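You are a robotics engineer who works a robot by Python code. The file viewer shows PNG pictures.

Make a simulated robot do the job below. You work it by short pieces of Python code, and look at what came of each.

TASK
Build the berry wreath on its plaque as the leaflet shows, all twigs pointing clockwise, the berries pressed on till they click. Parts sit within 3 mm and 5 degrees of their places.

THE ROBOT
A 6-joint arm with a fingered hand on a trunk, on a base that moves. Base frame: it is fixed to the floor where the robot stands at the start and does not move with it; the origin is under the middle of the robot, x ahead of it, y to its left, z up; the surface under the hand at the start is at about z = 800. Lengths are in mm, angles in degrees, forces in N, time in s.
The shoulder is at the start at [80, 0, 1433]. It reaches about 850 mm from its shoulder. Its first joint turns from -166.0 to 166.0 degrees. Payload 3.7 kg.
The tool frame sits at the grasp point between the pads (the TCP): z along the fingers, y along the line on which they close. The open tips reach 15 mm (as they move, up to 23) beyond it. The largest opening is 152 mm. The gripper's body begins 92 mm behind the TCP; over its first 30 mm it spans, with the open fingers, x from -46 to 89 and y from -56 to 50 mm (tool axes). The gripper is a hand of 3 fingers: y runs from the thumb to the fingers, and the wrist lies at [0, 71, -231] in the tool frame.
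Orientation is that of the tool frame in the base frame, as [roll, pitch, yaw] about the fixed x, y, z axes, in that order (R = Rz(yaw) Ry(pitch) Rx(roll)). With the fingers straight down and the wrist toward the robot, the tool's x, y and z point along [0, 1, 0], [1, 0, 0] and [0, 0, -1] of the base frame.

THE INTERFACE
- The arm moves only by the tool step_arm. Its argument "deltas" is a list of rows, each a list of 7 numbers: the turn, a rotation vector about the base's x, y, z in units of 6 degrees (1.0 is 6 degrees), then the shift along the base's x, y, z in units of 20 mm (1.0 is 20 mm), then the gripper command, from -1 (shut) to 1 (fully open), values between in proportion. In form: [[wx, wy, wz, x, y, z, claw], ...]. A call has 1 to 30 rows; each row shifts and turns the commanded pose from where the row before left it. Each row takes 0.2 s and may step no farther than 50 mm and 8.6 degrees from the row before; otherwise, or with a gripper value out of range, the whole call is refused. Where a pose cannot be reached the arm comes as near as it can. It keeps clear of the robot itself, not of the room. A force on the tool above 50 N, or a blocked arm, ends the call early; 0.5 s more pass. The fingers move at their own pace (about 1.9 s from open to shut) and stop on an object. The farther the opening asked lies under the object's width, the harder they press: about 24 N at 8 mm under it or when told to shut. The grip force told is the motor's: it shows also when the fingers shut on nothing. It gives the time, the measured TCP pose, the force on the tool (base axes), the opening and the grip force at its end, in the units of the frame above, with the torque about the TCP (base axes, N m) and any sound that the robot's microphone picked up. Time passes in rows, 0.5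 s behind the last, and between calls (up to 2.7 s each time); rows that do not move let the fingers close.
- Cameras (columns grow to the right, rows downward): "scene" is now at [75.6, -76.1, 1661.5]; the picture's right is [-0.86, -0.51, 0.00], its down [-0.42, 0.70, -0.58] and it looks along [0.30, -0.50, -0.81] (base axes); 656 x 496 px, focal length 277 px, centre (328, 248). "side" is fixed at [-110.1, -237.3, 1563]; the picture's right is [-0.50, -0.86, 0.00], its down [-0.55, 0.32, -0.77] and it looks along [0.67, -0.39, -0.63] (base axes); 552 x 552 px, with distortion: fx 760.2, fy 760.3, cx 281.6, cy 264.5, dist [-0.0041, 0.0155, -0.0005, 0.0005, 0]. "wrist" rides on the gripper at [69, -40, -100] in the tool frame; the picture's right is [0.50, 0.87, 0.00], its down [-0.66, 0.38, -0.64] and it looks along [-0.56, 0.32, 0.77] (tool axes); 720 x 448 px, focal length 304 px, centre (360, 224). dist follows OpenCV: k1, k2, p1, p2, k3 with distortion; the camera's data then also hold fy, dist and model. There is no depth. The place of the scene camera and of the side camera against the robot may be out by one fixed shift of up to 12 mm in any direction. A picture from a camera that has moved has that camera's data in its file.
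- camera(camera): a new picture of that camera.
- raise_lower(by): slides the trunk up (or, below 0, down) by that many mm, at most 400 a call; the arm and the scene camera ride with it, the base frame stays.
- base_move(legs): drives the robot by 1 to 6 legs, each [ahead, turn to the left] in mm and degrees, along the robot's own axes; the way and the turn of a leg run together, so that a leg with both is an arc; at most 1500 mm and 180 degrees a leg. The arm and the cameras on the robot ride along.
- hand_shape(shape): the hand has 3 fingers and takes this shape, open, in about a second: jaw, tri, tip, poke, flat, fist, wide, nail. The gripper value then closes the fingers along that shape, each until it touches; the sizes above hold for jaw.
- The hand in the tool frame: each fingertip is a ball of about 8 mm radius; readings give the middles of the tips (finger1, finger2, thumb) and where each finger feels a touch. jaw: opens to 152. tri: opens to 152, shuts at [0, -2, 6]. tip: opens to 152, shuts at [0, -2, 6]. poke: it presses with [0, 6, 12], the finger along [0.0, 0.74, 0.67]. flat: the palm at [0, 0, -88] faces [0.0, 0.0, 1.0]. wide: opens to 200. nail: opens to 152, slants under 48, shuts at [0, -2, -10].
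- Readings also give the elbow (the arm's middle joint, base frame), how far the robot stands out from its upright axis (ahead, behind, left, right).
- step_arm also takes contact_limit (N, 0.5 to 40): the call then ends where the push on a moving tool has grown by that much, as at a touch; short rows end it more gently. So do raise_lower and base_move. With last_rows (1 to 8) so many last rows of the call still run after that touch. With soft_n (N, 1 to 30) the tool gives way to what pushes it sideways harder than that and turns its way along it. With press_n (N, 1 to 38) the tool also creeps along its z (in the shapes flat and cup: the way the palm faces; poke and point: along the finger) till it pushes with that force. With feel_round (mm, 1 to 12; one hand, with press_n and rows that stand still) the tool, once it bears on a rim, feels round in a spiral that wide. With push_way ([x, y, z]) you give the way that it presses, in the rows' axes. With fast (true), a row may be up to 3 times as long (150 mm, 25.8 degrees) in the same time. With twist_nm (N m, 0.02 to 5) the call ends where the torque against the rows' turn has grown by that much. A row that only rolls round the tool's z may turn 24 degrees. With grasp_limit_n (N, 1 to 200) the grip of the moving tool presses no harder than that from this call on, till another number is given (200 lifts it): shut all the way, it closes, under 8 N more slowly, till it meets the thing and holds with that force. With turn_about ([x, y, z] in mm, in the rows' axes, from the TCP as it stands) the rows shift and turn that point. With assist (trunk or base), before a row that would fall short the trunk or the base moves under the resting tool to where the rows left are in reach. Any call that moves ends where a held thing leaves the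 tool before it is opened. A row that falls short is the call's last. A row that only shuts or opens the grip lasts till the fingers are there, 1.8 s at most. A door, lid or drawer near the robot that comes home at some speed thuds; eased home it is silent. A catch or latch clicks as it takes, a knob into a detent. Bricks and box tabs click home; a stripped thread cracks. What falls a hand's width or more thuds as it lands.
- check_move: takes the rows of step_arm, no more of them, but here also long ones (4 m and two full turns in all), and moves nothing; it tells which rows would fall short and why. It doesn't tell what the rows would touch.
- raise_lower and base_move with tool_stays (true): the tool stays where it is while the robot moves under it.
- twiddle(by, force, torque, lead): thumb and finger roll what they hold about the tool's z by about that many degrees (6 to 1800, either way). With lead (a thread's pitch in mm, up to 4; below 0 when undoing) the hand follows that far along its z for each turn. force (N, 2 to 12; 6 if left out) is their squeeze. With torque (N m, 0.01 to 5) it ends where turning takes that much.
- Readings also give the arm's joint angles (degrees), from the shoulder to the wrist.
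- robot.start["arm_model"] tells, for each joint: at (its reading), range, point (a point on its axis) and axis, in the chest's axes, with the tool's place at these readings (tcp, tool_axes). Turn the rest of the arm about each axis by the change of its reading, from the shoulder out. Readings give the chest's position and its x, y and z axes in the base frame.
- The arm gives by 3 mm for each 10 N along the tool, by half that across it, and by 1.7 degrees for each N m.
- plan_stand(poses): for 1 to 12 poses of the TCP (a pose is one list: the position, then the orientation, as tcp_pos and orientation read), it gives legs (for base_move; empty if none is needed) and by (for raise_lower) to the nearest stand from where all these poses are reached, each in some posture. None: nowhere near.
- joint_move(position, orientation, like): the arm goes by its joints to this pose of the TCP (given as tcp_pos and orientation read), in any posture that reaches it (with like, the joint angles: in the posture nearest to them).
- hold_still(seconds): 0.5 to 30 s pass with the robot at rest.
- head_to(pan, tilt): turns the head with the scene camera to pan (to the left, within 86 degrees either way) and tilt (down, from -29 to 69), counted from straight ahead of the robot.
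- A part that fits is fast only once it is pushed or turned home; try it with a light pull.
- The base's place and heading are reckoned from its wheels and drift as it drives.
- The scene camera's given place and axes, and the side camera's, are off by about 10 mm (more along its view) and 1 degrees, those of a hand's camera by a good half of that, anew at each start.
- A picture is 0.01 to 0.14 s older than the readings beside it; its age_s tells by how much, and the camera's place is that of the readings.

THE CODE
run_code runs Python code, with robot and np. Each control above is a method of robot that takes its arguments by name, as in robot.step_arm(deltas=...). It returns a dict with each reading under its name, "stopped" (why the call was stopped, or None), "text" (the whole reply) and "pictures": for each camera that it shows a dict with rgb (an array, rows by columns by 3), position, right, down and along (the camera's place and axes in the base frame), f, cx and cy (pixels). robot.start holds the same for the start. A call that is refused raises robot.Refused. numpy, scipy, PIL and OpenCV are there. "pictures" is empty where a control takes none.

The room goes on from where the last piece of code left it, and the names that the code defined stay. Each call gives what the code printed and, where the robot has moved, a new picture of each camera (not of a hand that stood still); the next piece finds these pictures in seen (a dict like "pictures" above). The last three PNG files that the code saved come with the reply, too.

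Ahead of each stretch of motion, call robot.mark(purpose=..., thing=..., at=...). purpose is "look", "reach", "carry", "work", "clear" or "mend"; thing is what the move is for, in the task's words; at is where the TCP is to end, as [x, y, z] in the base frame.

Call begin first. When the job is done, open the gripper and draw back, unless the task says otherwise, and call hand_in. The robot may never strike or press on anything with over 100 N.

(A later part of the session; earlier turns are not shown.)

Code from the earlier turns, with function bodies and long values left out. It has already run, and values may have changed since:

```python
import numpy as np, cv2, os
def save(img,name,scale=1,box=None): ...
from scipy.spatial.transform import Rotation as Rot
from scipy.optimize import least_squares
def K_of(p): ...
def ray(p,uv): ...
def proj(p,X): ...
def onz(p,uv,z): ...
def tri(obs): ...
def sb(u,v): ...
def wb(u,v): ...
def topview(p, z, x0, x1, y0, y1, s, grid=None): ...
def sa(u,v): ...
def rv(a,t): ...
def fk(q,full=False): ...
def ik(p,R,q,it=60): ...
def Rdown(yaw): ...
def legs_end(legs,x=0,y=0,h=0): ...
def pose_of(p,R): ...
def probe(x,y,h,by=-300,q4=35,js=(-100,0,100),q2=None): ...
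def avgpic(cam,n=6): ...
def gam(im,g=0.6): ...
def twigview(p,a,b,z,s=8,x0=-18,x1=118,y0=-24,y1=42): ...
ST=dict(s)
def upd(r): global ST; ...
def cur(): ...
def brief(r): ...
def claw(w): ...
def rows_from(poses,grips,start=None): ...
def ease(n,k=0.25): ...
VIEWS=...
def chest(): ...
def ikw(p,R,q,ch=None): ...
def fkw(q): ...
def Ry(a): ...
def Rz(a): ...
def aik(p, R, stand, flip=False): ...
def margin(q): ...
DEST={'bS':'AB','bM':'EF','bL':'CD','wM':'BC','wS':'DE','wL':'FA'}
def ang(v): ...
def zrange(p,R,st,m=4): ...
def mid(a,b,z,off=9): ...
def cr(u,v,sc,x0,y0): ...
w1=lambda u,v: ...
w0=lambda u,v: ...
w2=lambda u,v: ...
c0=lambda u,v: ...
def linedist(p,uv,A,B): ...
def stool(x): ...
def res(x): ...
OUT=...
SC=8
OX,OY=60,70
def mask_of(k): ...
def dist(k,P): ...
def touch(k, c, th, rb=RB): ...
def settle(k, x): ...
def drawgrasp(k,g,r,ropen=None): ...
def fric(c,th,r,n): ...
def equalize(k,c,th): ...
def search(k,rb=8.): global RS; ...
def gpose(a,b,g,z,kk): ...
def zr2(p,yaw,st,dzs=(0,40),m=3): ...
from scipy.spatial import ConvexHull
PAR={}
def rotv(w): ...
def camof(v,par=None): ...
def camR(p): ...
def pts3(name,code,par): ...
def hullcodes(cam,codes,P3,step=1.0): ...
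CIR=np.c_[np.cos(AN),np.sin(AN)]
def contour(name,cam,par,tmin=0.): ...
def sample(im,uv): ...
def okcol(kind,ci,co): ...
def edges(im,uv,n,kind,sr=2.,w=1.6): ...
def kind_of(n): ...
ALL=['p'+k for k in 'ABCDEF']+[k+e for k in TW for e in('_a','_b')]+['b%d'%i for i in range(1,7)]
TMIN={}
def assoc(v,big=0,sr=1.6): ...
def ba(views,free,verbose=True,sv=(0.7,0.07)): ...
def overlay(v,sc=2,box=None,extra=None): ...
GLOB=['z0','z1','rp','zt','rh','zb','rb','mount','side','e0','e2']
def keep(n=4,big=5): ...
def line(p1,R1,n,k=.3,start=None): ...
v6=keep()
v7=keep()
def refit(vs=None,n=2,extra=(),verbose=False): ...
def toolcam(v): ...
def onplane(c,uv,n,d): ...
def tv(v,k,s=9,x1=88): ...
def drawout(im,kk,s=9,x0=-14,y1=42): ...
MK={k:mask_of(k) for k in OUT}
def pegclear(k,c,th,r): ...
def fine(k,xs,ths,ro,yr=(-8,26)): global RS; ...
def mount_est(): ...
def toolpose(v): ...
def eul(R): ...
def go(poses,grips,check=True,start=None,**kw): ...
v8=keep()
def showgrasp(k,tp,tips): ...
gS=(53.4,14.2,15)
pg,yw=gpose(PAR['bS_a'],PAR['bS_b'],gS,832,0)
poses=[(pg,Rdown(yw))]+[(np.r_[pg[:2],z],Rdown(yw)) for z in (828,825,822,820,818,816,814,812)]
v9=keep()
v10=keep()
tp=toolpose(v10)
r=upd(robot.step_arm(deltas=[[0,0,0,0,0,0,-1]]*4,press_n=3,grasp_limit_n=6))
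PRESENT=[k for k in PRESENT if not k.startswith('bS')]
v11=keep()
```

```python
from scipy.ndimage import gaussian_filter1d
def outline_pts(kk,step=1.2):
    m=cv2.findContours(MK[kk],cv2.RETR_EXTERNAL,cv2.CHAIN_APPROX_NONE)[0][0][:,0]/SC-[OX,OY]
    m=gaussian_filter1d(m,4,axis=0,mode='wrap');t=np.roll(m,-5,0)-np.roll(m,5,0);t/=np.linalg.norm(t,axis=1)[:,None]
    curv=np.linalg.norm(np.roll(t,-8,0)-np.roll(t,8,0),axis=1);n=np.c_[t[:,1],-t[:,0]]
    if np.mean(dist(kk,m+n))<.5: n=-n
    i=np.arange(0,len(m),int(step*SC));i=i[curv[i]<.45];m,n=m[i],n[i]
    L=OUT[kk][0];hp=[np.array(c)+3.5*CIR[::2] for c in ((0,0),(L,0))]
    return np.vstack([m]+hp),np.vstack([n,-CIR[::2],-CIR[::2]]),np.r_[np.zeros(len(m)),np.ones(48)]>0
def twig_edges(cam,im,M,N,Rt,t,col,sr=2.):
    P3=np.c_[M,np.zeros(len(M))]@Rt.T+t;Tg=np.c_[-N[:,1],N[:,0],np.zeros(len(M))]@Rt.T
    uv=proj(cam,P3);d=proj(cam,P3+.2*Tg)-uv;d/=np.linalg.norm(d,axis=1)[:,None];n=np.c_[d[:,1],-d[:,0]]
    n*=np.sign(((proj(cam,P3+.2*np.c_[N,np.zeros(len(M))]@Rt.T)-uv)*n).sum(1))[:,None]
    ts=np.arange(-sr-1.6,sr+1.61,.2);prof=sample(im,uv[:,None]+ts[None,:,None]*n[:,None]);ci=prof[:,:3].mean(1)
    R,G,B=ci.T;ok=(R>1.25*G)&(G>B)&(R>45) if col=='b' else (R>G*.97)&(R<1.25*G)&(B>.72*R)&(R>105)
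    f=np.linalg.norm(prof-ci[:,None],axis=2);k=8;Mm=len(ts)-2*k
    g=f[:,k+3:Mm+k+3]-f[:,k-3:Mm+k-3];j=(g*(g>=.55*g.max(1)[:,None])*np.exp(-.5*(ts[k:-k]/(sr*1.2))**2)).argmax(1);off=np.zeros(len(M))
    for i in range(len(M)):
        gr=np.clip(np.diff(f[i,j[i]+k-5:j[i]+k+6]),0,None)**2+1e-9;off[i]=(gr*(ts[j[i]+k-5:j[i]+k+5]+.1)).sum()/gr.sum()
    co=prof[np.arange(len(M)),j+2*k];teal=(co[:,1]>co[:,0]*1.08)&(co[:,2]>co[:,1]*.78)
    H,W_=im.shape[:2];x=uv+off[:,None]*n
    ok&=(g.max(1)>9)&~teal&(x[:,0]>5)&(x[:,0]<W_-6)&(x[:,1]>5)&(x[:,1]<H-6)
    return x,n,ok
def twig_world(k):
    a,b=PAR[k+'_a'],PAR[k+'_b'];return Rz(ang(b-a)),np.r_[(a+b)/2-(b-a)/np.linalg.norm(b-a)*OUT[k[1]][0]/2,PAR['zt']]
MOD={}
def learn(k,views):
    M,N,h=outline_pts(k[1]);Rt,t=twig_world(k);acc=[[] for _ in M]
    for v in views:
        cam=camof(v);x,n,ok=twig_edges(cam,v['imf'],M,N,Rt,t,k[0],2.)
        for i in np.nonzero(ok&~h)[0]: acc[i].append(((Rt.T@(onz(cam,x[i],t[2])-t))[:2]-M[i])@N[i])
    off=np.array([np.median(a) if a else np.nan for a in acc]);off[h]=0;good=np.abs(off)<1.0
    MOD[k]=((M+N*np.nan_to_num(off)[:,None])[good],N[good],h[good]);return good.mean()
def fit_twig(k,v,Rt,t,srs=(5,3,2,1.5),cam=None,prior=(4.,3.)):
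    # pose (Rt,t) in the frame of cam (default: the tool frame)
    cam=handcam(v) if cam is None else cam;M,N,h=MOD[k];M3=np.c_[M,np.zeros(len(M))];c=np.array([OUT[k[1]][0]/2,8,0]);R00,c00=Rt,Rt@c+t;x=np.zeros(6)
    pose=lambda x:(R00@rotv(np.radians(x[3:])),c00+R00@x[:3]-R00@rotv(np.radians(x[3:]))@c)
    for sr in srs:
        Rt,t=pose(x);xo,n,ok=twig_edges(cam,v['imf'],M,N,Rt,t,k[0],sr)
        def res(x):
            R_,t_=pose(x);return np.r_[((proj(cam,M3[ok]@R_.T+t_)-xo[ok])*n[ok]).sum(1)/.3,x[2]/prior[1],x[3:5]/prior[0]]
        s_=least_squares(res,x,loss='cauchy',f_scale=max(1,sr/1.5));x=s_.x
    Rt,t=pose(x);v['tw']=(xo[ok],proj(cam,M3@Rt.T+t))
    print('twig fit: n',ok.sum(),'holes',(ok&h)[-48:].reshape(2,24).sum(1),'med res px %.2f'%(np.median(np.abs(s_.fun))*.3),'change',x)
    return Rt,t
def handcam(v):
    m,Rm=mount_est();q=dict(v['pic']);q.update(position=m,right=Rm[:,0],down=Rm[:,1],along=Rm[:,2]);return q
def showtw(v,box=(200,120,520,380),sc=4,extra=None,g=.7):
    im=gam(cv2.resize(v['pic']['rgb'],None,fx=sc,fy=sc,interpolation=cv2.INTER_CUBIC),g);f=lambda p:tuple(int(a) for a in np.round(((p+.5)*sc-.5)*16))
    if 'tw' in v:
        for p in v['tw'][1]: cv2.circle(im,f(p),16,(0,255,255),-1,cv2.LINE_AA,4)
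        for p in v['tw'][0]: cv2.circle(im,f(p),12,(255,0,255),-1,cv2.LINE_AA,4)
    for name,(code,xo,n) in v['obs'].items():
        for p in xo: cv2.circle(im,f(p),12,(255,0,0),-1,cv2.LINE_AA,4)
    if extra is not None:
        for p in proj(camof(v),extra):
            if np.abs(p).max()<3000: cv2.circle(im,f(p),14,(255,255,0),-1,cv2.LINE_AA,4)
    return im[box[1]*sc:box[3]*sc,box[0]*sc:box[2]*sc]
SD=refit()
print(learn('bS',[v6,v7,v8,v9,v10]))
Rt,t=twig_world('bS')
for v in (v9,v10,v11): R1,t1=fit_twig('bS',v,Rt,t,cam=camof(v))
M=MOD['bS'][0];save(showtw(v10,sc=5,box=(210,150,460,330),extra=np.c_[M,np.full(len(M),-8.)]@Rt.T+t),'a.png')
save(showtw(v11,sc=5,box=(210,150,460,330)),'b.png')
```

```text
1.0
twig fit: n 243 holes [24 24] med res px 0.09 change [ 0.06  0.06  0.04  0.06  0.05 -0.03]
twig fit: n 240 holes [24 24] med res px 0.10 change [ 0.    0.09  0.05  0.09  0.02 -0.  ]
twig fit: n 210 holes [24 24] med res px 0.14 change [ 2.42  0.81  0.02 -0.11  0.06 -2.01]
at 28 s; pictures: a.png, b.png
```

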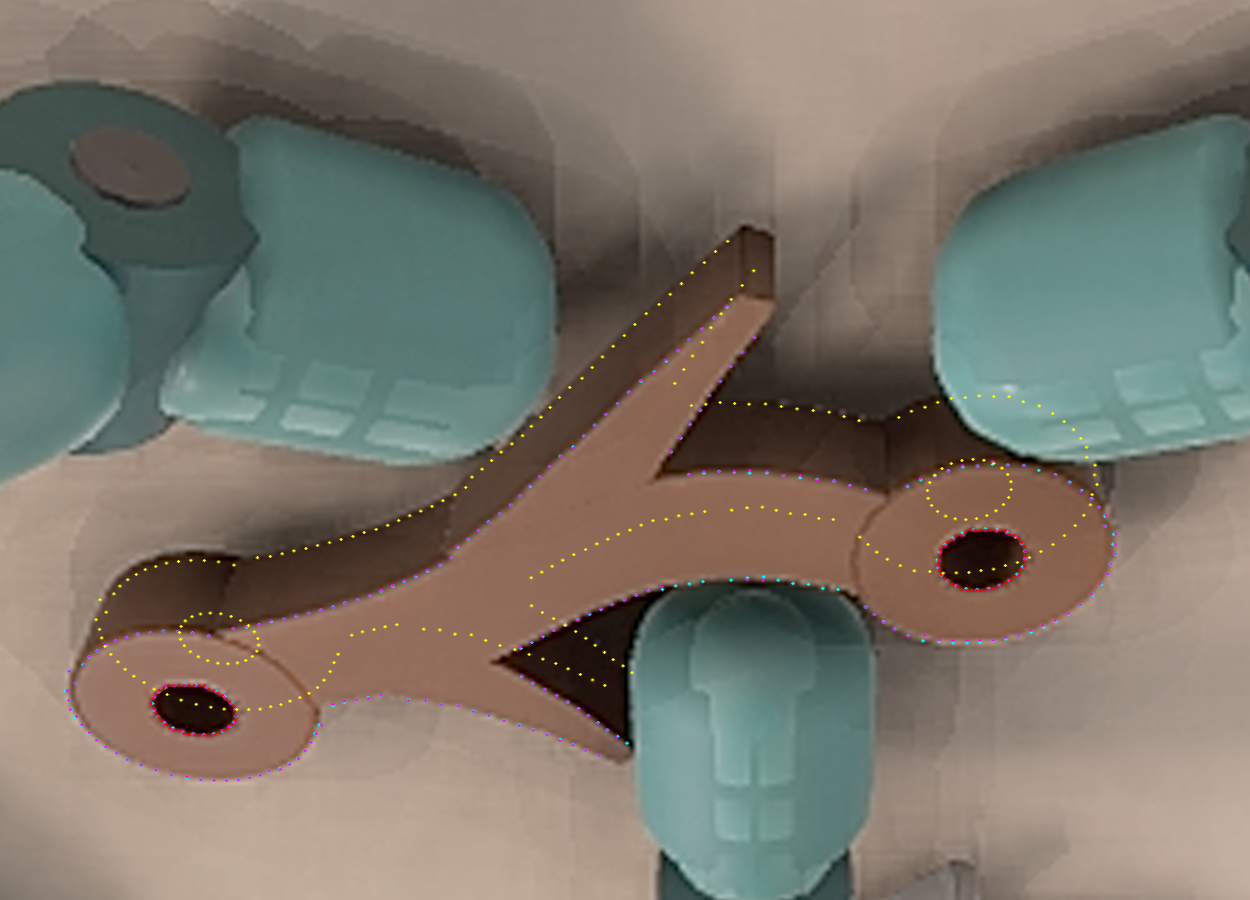

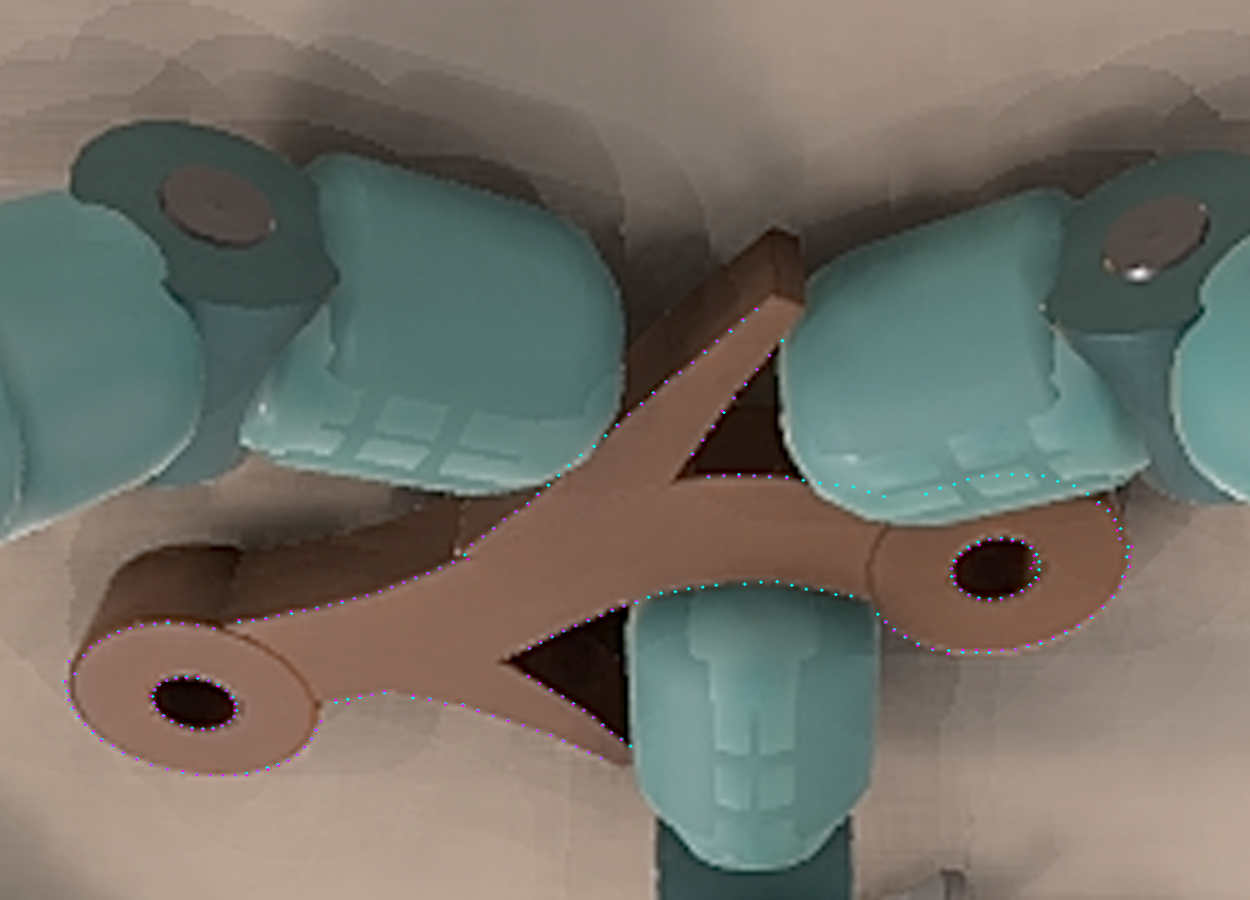

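```python
dz=821.0-PAR['zt'][0]
for k in ('z0','z1','zt','zb'): PAR[k]=PAR[k]+dz
PAR['mount']=PAR['mount']+np.r_[v10['Rc']@np.array([0,0,dz]),0,0,0];PAR['side']=PAR['side']+np.r_[VIEWS[5]['Rc']@np.array([0,0,dz]),0,0,0]
GLOB.remove('zt');SD=refit()
for k in GLOB+['pA','pB']: print(k,PAR[k],SD[k])
TH=8.6
tp=toolpose(v11);Rt,t=twig_world('bS');Rw,tw=fit_twig('bS',v11,Rt,t,cam=camof(v11))
HOLD=(tp[1].T@Rw,tp[1].T@(tw-tp[0]));print(tp[0],HOLD[1],eul(HOLD[0]))
def place_pose(k,hold,zbot,level=1.):
    # tool pose that puts the twig's holes over its pegs, with the twig's underside at zbot
    a,b=PAR['p'+DEST[k][0]],PAR['p'+DEST[k][1]];Rw=Rz(ang(b-a));L=OUT[k[1]][0]
    R=Rw@hold[0].T
    if level<1:
        Rf=Rdown(eul(R)[2]);R=rotv(Rot.from_matrix(R@Rf.T).as_rotvec()*level)@Rf
    mid_=hold[1]+hold[0]@np.array([L/2,0,-TH]);return np.r_[(a+b)/2,zbot]-R@mid_,R
def spline(pts,Rs,n,k=.25):
    # smooth path through way points, rotations blended along it
    from scipy.interpolate import PchipInterpolator
    pts=np.array(pts,float);w=[np.zeros(3)]
    for i in range(1,len(Rs)): w.append(w[-1]+Rot.from_matrix(Rs[i]@Rs[i-1].T).as_rotvec())
    seg=np.maximum(np.linalg.norm(np.diff(pts,axis=0),axis=1),np.degrees(np.linalg.norm(np.diff(w,axis=0),axis=1))*4);cs_=np.r_[0,np.cumsum(seg)];cs_/=cs_[-1]
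    f=PchipInterpolator(cs_,pts);out=[]
    for u in ease(n,k):
        u=min(u,1.);i=min(np.searchsorted(cs_,u,side='right')-1,len(Rs)-2);fr=(u-cs_[i])/(cs_[i+1]-cs_[i])
        out.append((f(u),rotv(Rot.from_matrix(Rs[i+1]@Rs[i].T).as_rotvec()*fr)@Rs[i]))
    return out
ph,Rh=place_pose('bS',HOLD,PAR['z1'][0]+13);print(ph,eul(Rh))
p0,R0_=tp
lift=[(p0+[0,0,z],R0_) for z in (4,11,19,28)]
poses=lift+spline([p0+[0,0,28],p0+[1,22,62],np.r_[(p0+ph)[:2]/2,ph[2]+12],ph],[R0_,R0_,Rh,Rh],13,.2)
robot.mark(purpose='carry',thing='short brown twig',at=[float(v) for v in place_pose('bS',HOLD,PAR['z0'][0])[0]])
r=go(poses,-1,start=tp,grasp_limit_n=8);print(r['text'])
v12=keep();SD=refit();tp=toolpose(v12);print(tp[0],eul(tp[1]),list(v12['obs']))
H2=fit_twig('bS',v12,*HOLD)
save(showtw(v12,box=(100,60,620,448),sc=3),'a.png')
```

```text
z0 [830.6] [0.13]
z1 [857.01] [0.14]
rp [3.12] [0.02]
rh [3.51] [0.01]
zb [819.61] [0.06]
rb [9.97] [0.03]
mount [ 0.41 -2.81  3.92  0.31  0.14  0.11] [0.66 0.47 0.56 0.03 0.2  0.24]
side [-4.07  7.9   5.23  0.26  0.2  -0.31] [3.26 1.21 2.09 0.05 0.25 0.2 ]
e0 [-5.39 -0.52 -0.38] [2.07 1.36 0.06]
e2 [-0.42  1.77 -0.09] [2.08 1.35 0.1 ]
pA [ 624.1  -425.13] [1.56 0.79]
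pB [ 629.51 -494.09] [1.22 0.71]
twig fit: n 210 holes [24 24] med res px 0.14 change [ 2.44  0.85  0.06 -0.11  0.06 -2.01]
[ 619.49 -689.59  809.89] [-45.97 -27.79 -11.74] [179.65  -0.56  46.74]
[ 642.62 -475.77  867.47] [179.83  -0.64 -38.77]
{'stopped': None, 'time_s': 31.4, 'tcp_pos': [641.5, -476.1, 866.1], 'orientation': [-179.9, -0.3, -38.5], 'wrist_force': [-0.8, 0.0, 0.5], 'moment': [0.01, -0.01, 0.01], 'grip_width': 16.2, 'grasp_force': 8.7, 'fingertips': [[9.0, 4.8, -11.6], [-16.4, 9.1, -10.9], [0.0, -16.6, -11.3]], 'joint angles': [-53.0, 27.1, 0.0, 86.2, 36.2, -93.6, 122.0]}
   touch: [[1.7, 6.4, -7.8], [-10.0, 8.0, -8.8], [-1.7, -11.5, -10.9]] | joints allow a turn about the tool's z of: [50.0, -40.0] | chest position: [140.7, -340.5, 1313.0]
time_s: 31.4
tcp_pos: [641.5, -476.1, 866.1]
orientation: [-179.9, -0.3, -38.5]
wrist_force: [-0.8, 0.0, 0.5]
moment: [0.01, -0.01, 0.01]
grip_width: 16.2
grasp_force: 8.7
shape: nail
fingertips: [[9.0, 4.8, -11.6], [-16.4, 9.1, -10.9], [0.0, -16.6, -11.3]]
touch: [[1.7, 6.4, -7.8], [-10.0, 8.0, -8.8], [-1.7, -11.5, -10.9]]
joint angles: [-53.0, 27.1, 0.0, 86.2, 36.2, -93.6, 122.0]
elbow: [350.4, -460.1, 1025.3]
joints allow a turn about the tool's z of: [50.0, -40.0]
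trunk travel left (down, up): [-674.0, 166.0]
robot x, y, heading: [144.1, -342.8, -68.1]
stands out: [404.0, 268.0, 511.0, 304.0]
chest position: [140.7, -340.5, 1313.0]
chest axes: [[0.3719, -0.9283, 0.0], [0.9283, 0.3719, -0.0002], [0.0002, 0.0001, 1.0]]
head pan, tilt: [-59.0, 54.4]
[ 640.64 -475.2   865.97] [-179.93   -0.39  -38.51] ['pC', 'pD', 'pF']
twig fit: n 194 holes [24 24] med res px 0.20 change [ 0.99 -0.22  2.19 -2.77  3.41 -1.11]
at 31 s; pictures: scene, wrist, side, a.png
```

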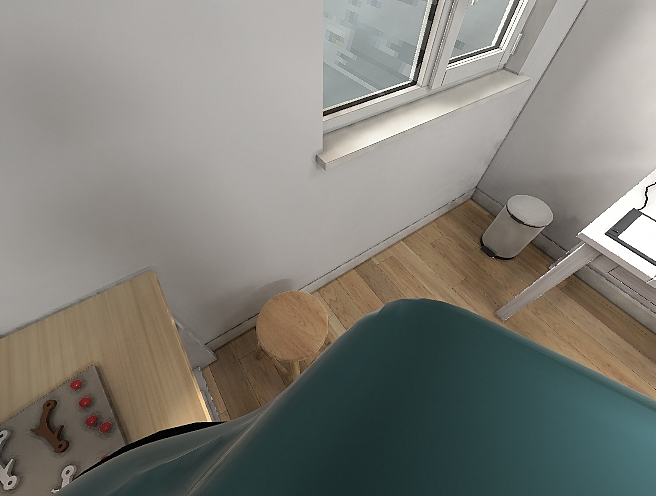

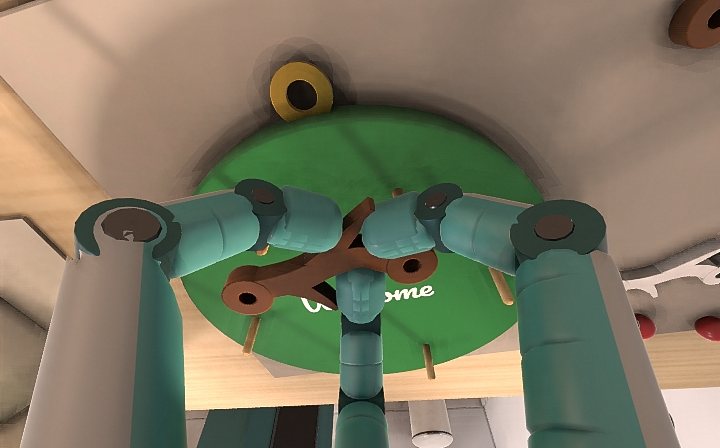

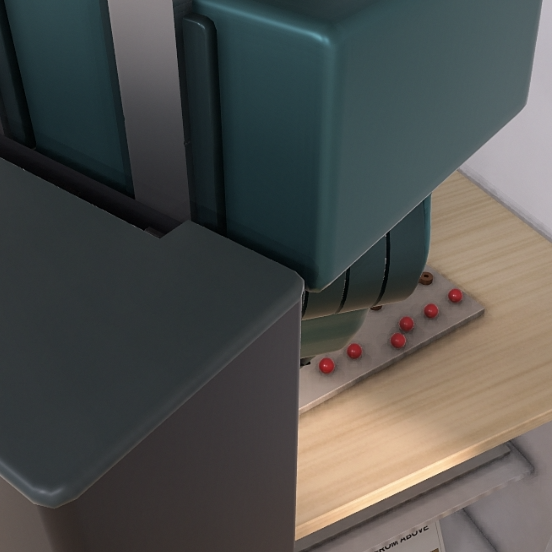

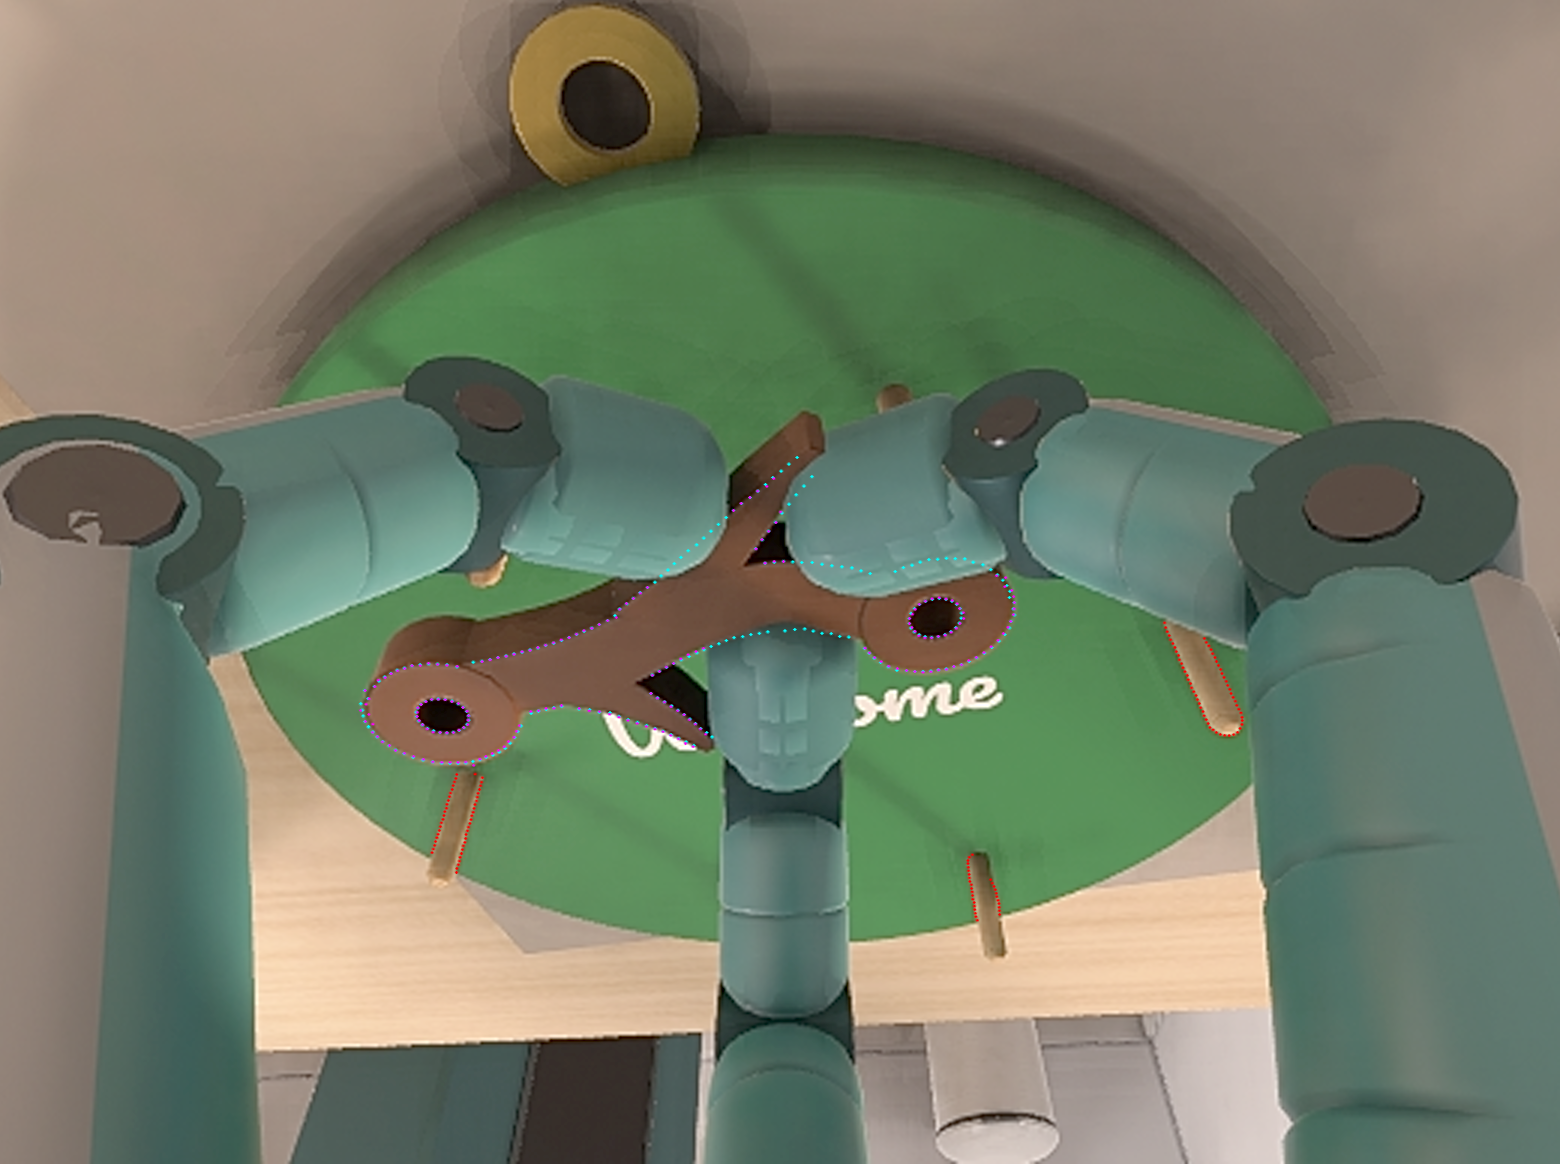

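```python
_pts3,_contour,_okcol=pts3,contour,okcol
cen=np.mean([PAR['p'+k] for k in 'ABCDEF'],0)
hc=onz(camof(v12),(302,95),817);print(cen,hc)
PAR['rim']=np.r_[cen,120.,812.5];PAR['hang']=np.r_[hc[:2],817.,8.]
A2=np.linspace(0,2*np.pi,240,endpoint=False);CI2=np.c_[np.cos(A2),np.sin(A2)]
def pts3(name,code,par):
    c=par[name]
    if name=='rim': return np.c_[c[:2]+(c[2]-code[:,3:4])*code[:,:2],c[3]+code[:,2]*(par['z0'][0]-c[3])]
    if name=='hang': return np.c_[c[:2]+c[3]*code[:,:2],np.full(len(code),c[2])]
    return _pts3(name,code,par)
def contour(name,cam,par,tmin=0.):
    if name=='rim':
        codes=np.vstack([np.c_[CI2,np.full(240,t),np.full(240,c)] for t,c in ((0,0),(0.955,0),(1,.8))]);P3=pts3(name,codes,par)
        ok=((P3-cam['position'])@cam['along'])>25
        if ok.sum()<100: return None
        codes,P3=codes[ok],P3[ok];uv=proj(cam,P3);h=ConvexHull(uv).vertices;d=np.roll(uv[h],-1,0)-np.roll(uv[h],1,0);d/=np.linalg.norm(d,axis=1)[:,None]
        u=uv[h];k=(u[:,0]>0)&(u[:,0]<cam['rgb'].shape[1])&(u[:,1]>0)&(u[:,1]<cam['rgb'].shape[0])
        if k.sum()<10: return None
        return codes[h][k],u[k],np.c_[d[:,1],-d[:,0]][k]
    if name=='hang':
        P3=pts3(name,CIR,par)
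        if ((P3-cam['position'])@cam['along']).min()<20: return None
        return hullcodes(cam,CIR.copy(),P3)
    return _contour(name,cam,par,tmin)
def okcol(kind,ci,co):
    R,G,B=ci.T;Ro,Go,Bo=co.T
    if kind=='rim': return (G>R*1.25)&(G>B*1.3)&(Ro>=Go*.95)&(Ro<Go*1.45)&(Bo>.55*Ro)
    if kind=='hang': return (Ro>1.8*Bo)&(Go>1.45*Bo)&(ci.sum(1)<.7*co.sum(1))
    return _okcol(kind,ci,co)
def edges(im,uv,n,kind,sr=2.,w=1.6):
    H,W_=im.shape[:2];ts=np.arange(-sr-w,sr+w+.01,.2);prof=sample(im,uv[:,None]+ts[None,:,None]*n[:,None]);k=int(round(w/.2))
    ci=prof[:,:-2*k];co=prof[:,2*k:];N,M=ci.shape[:2]
    ok=okcol(kind,ci.reshape(-1,3),co.reshape(-1,3)).reshape(N,M)
    if kind in('hole','hang'): f=prof.sum(2)/3
    elif kind=='peg': f=prof[...,1]-prof[...,0]
    elif kind=='rim': f=prof[...,0]-prof[...,1]
    else: f=prof[...,1]*1.3-prof[...,0]
    g=(f[:,k+3:M+k+3]-f[:,k-3:M+k-3])*ok;j=g.argmax(1);good=g.max(1)>6;off=np.zeros(N)
    for i in np.nonzero(good)[0]:
        seg=f[i,j[i]+k-6:j[i]+k+7];gr=np.clip(np.diff(seg),0,None)**2;tt=ts[j[i]+k-6:j[i]+k+6]+.1;off[i]=(gr*tt).sum()/gr.sum()
    x=uv+off[:,None]*n;good&=(x[:,0]>2)&(x[:,0]<W_-3)&(x[:,1]>2)&(x[:,1]<H-3)
    return x,good
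def kind_of(n): return n if n in('rim','hang') else 'peg' if n[0]=='p' else 'hole' if '_' in n else 'berry'
def assoc(v,big=0,sr=1.6,only=None):
    cam=camof(v)
    if 'imf' not in v: v['imf']=v['pic']['rgb'].astype(np.float32)
    im=v['imf'];obs=dict(v['obs']) if only else {};H,W_=im.shape[:2]
    for name in only or v.setdefault('names',list(PRESENT)):
        obs.pop(name,None)
        c=contour(name,cam,PAR,v.setdefault('tmin',dict(TMIN)).get(name,0.))
        if c is None: continue
        code,uv,n=c;m=uv.mean(0)
        if not(-10<m[0]<W_+10 and -10<m[1]<H+10): continue
        kind=kind_of(name)
        if big and kind!='rim':
            sh=np.array([(i,j) for i in np.arange(-big,big+.1,1) for j in np.arange(-big,big+.1,1)])
            ci=sample(im,uv[None]+sh[:,None]-1.3*n[None]);co=sample(im,uv[None]+sh[:,None]+1.3*n[None])
            sc=(okcol(kind,ci.reshape(-1,3),co.reshape(-1,3)).reshape(len(sh),-1)*np.abs(ci-co).sum(2)).sum(1);uv=uv+sh[sc.argmax()]
        x,good=edges(im,uv,n,kind,max(sr,big) if kind=='rim' else sr)
        if name[0]=='p' and v['tmin'].get(name,0)>0: good&=code[:,2]>v['tmin'][name]+.02
        if (good.sum()>=(8 if not big else 14) and kind in('peg','rim')) or good.mean()>0.7: obs[name]=(code[good],x[good],n[good])
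    v['obs']=obs
# first guess of the rim from the side picture
cS=camof(VIEWS[5]);Q=np.array([onz(cS,sa(*a),830.6)[:2] for a in ((65,480),(130,300),(400,125),(600,105),(850,190),(1000,400),(900,630),(520,790),(200,700))])
rr=least_squares(lambda x:np.linalg.norm(Q-x[:2],axis=1)-x[2],np.r_[cen,120]);print(rr.x,rr.fun);PAR['rim'][:3]=rr.x
ALL+=['rim','hang'];PRESENT+=['rim','hang']
for v in VIEWS: v['names']=list(v['names'])+['rim','hang'];assoc(v,big=4,only=['rim','hang'])
ba(VIEWS,['rim','hang'],False)
for v in VIEWS: assoc(v,sr=2)
SD=refit(n=3,verbose=True)
for k in GLOB+['pA','pB','rim','hang']: print(k,PAR[k],SD[k])
save(overlay(v12,3,(100,40,620,420)),'a.png')
```

```text
[ 549.81 -465.71] [ 680.46 -455.76  817.  ]
[ 549.21 -465.12  120.32] [-0.56  0.13  2.38  0.75 -3.89  0.98  0.95  1.41 -2.15]
0 wrist 23 rms 0.91 [-0.63 -0.2   0.58  0.06  0.08  0.03]
1 wrist 22 rms 0.96 [ 0.7   0.13 -0.37  0.07  0.01  0.05]
2 wrist 4 rms 0.43 [-0.08  0.05 -0.09 -0.05 -0.01 -0.08]
3 wrist 4 rms 0.26 [ 0.    0.   -0.26 -0.02 -0.01 -0.  ]
4 wrist 19 rms 0.47 [ 0.22 -0.23 -0.13 -0.03 -0.05  0.01]
5 side 25 rms 0.41 [0. 0. 0. 0. 0. 0.]
6 wrist 18 rms 0.34 [ 0.3   0.4  -0.14  0.01  0.07  0.03]
7 wrist 13 rms 0.39 [ 0.21  0.05 -0.6   0.01  0.   -0.02]
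8 wrist 10 rms 0.47 [-0.74  0.01  0.48  0.01  0.05 -0.07]
9 wrist 9 rms 0.58 [-0.12 -0.78  0.32 -0.05  0.06  0.01]
10 wrist 8 rms 0.35 [-0.19 -0.38 -0.08  0.04 -0.07  0.06]
11 wrist 5 rms 0.34 [ 0.33  0.45 -0.42  0.02  0.03 -0.04]
12 wrist 6 rms 0.50 [-0.    0.49  0.56  0.06  0.07  0.01]
z0 [829.89] [0.09]
z1 [857.02] [0.11]
rp [3.09] [0.02]
rh [3.51] [0.01]
zb [819.69] [0.06]
rb [9.97] [0.02]
mount [ 0.47 -3.14  4.02  0.23  0.07  0.19] [0.57 0.45 0.51 0.03 0.11 0.13]
side [-4.69  8.94  5.35  0.3   0.25 -0.25] [1.99 1.   1.7  0.04 0.14 0.11]
e0 [-4.49 -0.51 -0.4 ] [1.27 1.07 0.05]
e2 [ 0.46  1.78 -0.15] [1.29 1.08 0.09]
pA [ 624.68 -425.23] [0.91 0.71]
pB [ 629.97 -494.14] [0.77 0.65]
rim [ 550.18 -465.63  121.51  811.82] [0.83 0.7  0.21 0.08]
hang [ 680.72 -455.53  818.58    6.75] [0.85 0.71 0.31 0.04]
at 31 s; pictures: a.png
```

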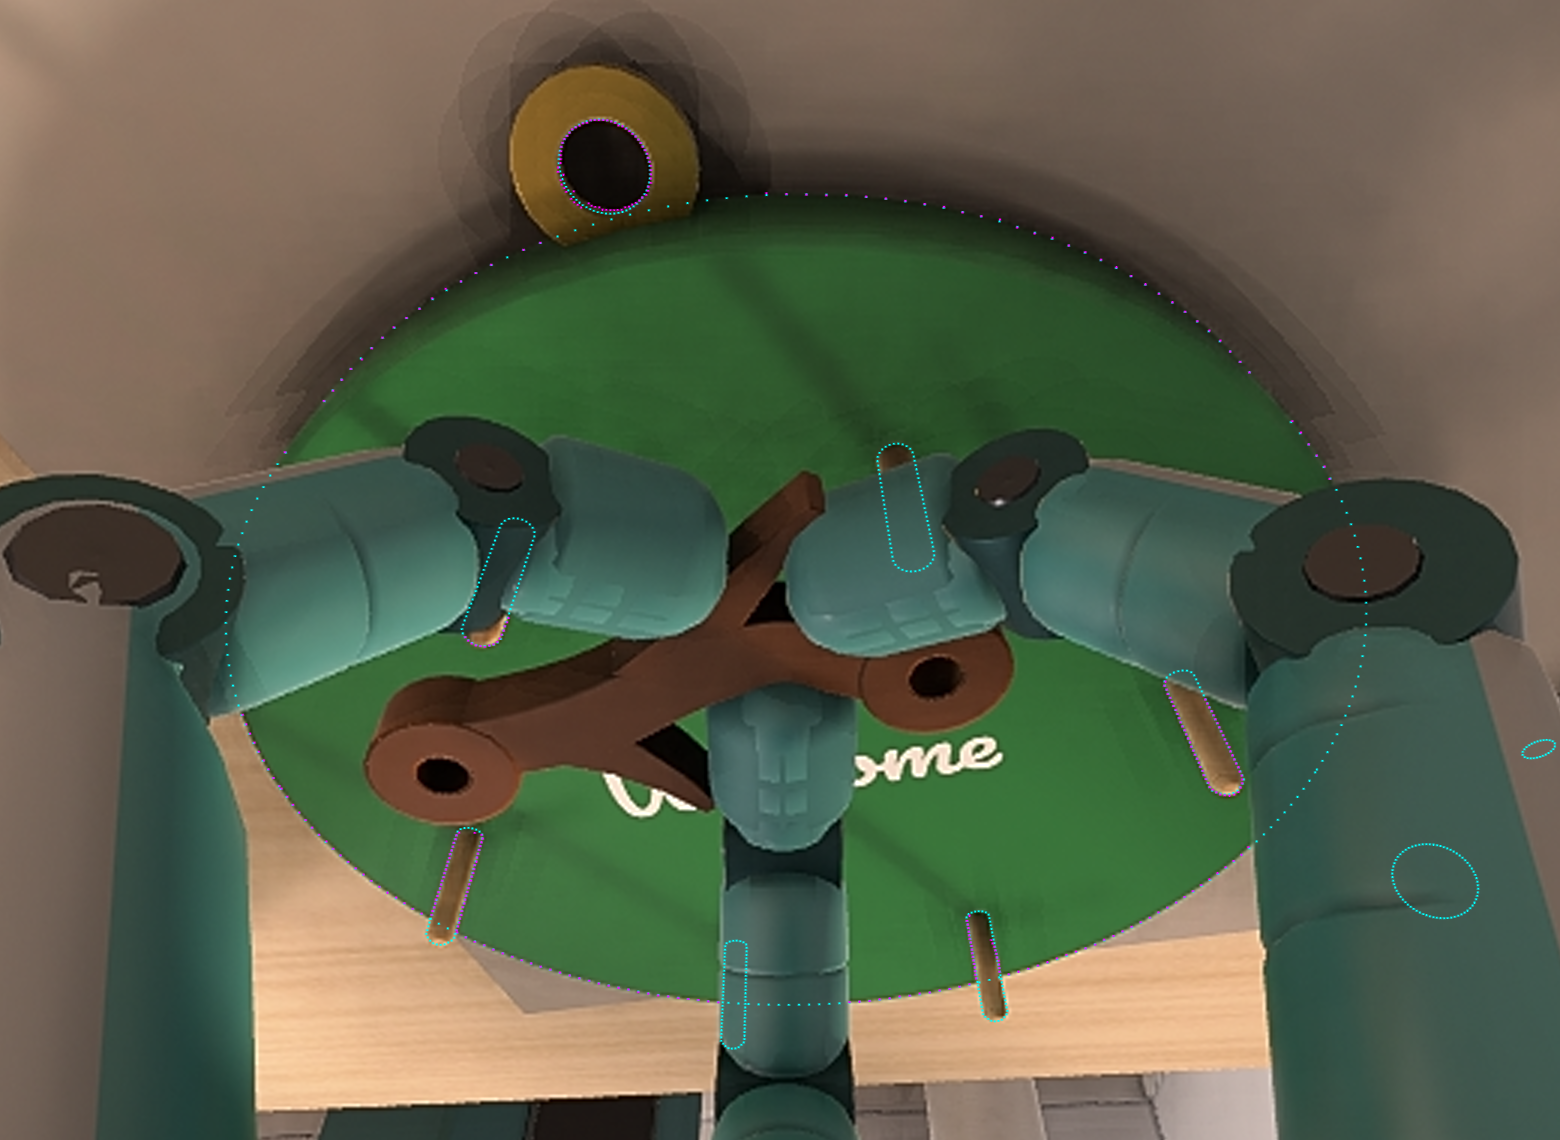

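```python
def holes_err(k,hold,tp):
    L=OUT[k[1]][0];Rw=tp[1]@hold[0];tw=tp[0]+tp[1]@hold[1];out=[]
    for x,pg in zip((0,L),DEST[k]):
        hb=tw+Rw@np.array([x,0,-TH]);out.append(np.r_[hb[:2]-PAR['p'+pg],hb[2]-PAR['z1'][0]])
    print('hole-peg (dx,dy,height over tip)',out[0],out[1],'tilt',eul(Rw)[:2]);return np.array(out)
HOLD=fit_twig('bS',v12,*H2,srs=(2,1.5),prior=(20,20));tp=toolpose(v12);holes_err('bS',HOLD,tp)
ph,Rh=place_pose('bS',HOLD,PAR['z1'][0]+3);print(ph,eul(Rh))
r=go(line(ph,Rh,4,start=tp),-1,start=tp)
def look(k,full=False):
    global HOLD,tp
    v=keep(big=3);ba([v],['v%d'%v['id']],False);assoc(v)
    if full: refit()
    else: ba([v],['v%d'%v['id']],True)
    tp=toolpose(v);print('tool',tp[0],eul(tp[1]),list(v['obs']))
    if k: HOLD=fit_twig(k,v,*HOLD,prior=(8,5));holes_err(k,HOLD,tp)
    return v
v13=look('bS',True)
def pegpts(k): return np.vstack([np.c_[PAR['p'+g]+(3-c)*CIR[::2],np.full(24,PAR['z1'][0]-1.2+c)] for g in DEST[k] for c in (0,1.2)])
save(showtw(v13,box=(200,160,480,360),sc=5,extra=pegpts('bS')),'a.png')
```

```text
twig fit: n 195 holes [24 24] med res px 0.18 change [-0.01  0.15 -0.1  -0.1   0.04 -0.05]
hole-peg (dx,dy,height over tip) [-2.55  0.14 16.52] [-3.61  0.34 11.95] tilt [-2.98  3.8 ]
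[ 644.13 -475.44  856.75] [179.23  -5.09 -37.69]
{'stopped': None, 'time_s': 32.7, 'tcp_pos': [645.0, -475.0, 856.2], 'orientation': [179.3, -4.9, -37.9], 'wrist_force': [-0.2, 0.3, -0.5], 'moment': [-0.01, -0.02, -0.03], 'grip_width': 16.3, 'grasp_force': 7.8, 'fingertips': [[9.0, 4.8, -11.6], [-16.4, 9.1, -10.9], [0.0, -16.6, -11.3]], 'joint angles': [-54.4, 24.7, 0.0, 88.2, 33.4, -90.2, 119.3]}
   touch: [[2.5, 6.0, -7.8], [-10.0, 7.4, -9.0], [-2.7, -11.5, -11.3]] | joints allow a turn about the tool's z of: [50.0, -50.0] | chest position: [140.7, -340.6, 1313.0]
tool [ 644.06 -475.54  856.72] [179.42  -4.95 -37.93] ['pA', 'pC', 'pD', 'pF', 'bM_a', 'wS_b', 'rim', 'hang']
twig fit: n 194 holes [24 24] med res px 0.15 change [ 0.15 -0.26 -0.17 -0.48  0.37 -0.02]
hole-peg (dx,dy,height over tip) [-0.31  0.21  3.26] [-0.55  0.18  2.54] tilt [-0.46  0.6 ]
at 33 s; pictures: scene, wrist, side, a.png
```

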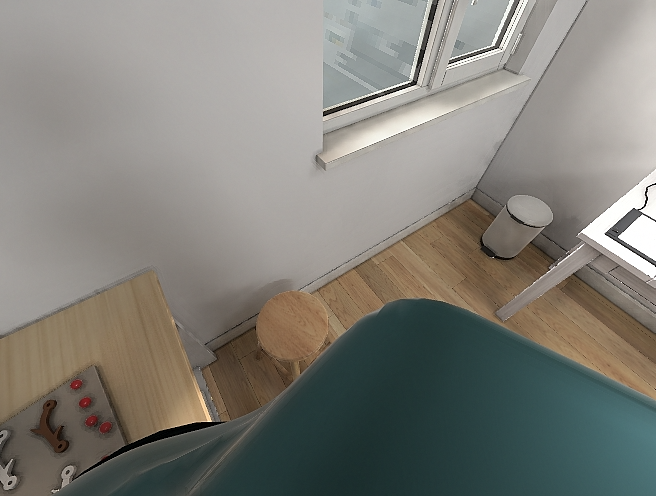

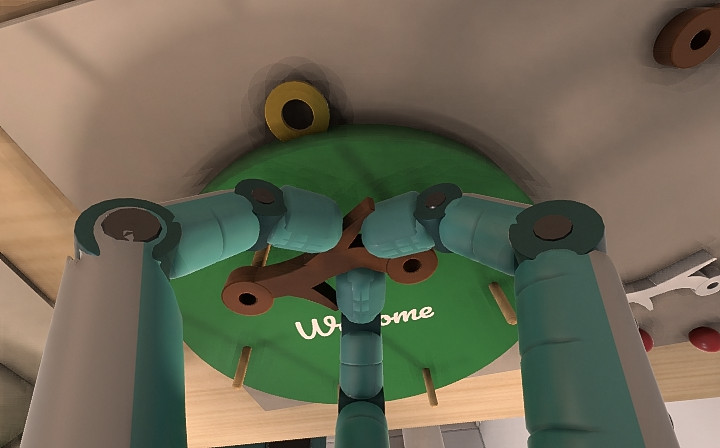

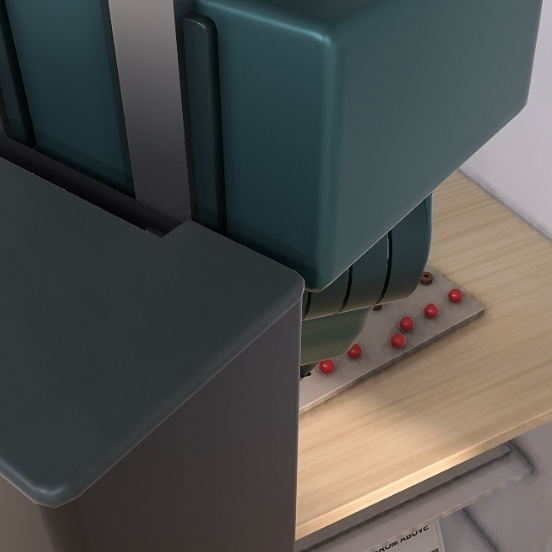

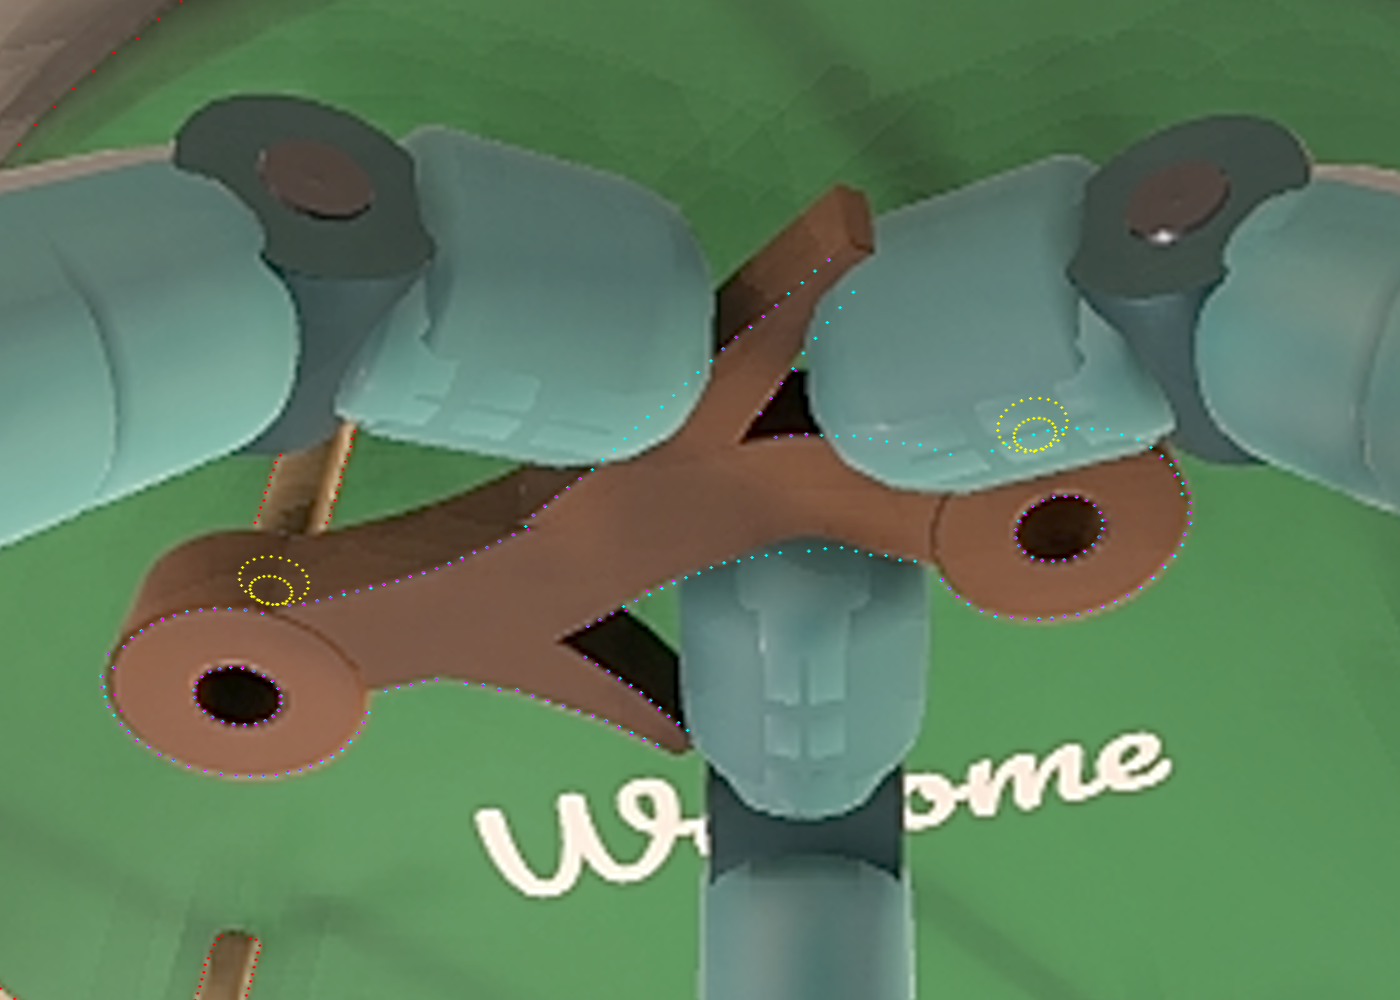

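```python
ph,Rh=place_pose('bS',HOLD,PAR['z1'][0]+2)
low=min((Rh@np.array(t_))[2] for t_ in ST['fingertips'])-8;zend=max(PAR['z0'][0]-low,place_pose('bS',HOLD,PAR['z0'][0])[0][2]);print(ph,zend,place_pose('bS',HOLD,PAR['z0'][0])[0][2])
zs=[ph[2],ph[2]-1.5,ph[2]-3,ph[2]-4.5,ph[2]-6.5,ph[2]-9]+list(np.linspace(ph[2]-13,zend+2,4))+[zend+.5]
r=go([(np.r_[ph[:2],z],Rh) for z in zs],-1,start=tp,contact_limit=3);print(r['text'])
TMIN.update(pA=.45,pB=.45)
v14=look('bS')
save(showtw(v14,box=(200,160,480,360),sc=5,extra=pegpts('bS')),'a.png')
```

```text
[ 644.57 -475.71  856.12] 828.5803977569358 826.992759641699
{'stopped': None, 'time_s': 35.4, 'tcp_pos': [647.2, -474.9, 829.1], 'orientation': [179.0, -5.9, -37.6], 'wrist_force': [-0.5, 0.0, 0.1], 'moment': [0.0, 0.01, 0.01], 'grip_width': 17.1, 'grasp_force': 7.6, 'fingertips': [[9.0, 4.8, -11.6], [-16.4, 9.1, -10.9], [0.0, -16.6, -11.3]], 'joint angles': [-54.7, 23.4, 0.0, 84.2, 32.9, -85.3, 116.0]}
   touch: [[1.9, 6.2, -8.9], [-10.1, 7.8, -9.0], [-1.5, -10.7, -10.9]] | joints allow a turn about the tool's z of: [50.0, -60.0] | chest position: [140.7, -340.6, 1313.0]
time_s: 35.4
tcp_pos: [647.2, -474.9, 829.1]
orientation: [179.0, -5.9, -37.6]
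wrist_force: [-0.5, 0.0, 0.1]
moment: [0.0, 0.01, 0.01]
grip_width: 17.1
grasp_force: 7.6
shape: nail
fingertips: [[9.0, 4.8, -11.6], [-16.4, 9.1, -10.9], [0.0, -16.6, -11.3]]
touch: [[1.9, 6.2, -8.9], [-10.1, 7.8, -9.0], [-1.5, -10.7, -10.9]]
joint angles: [-54.7, 23.4, 0.0, 84.2, 32.9, -85.3, 116.0]
elbow: [332.2, -451.4, 1014.3]
joints allow a turn about the tool's z of: [50.0, -60.0]
trunk travel left (down, up): [-674.0, 166.0]
robot x, y, heading: [144.1, -342.8, -68.1]
stands out: [385.0, 268.0, 512.0, 304.0]
chest position: [140.7, -340.6, 1313.0]
chest axes: [[0.3719, -0.9283, 0.0], [0.9283, 0.3719, -0.0001], [0.0001, 0.0, 1.0]]
head pan, tilt: [-59.0, 54.4]
14 wrist 7 rms 0.73 [-1.71  0.22 -0.37  0.08  0.11  0.01]
tool [ 645.06 -475.34  828.79] [179.04  -5.79 -37.6 ] ['pA', 'pB', 'pC', 'pD', 'pF', 'rim', 'hang']
twig fit: n 180 holes [23 17] med res px 0.19 change [ 0.02 -0.16  0.13 -0.5   0.55 -0.25]
hole-peg (dx,dy,height over tip) [  0.31   0.44 -24.99] [  0.13   0.42 -25.36] tilt [-0.58  0.31]
at 35 s; pictures: scene, wrist, side, a.png
```

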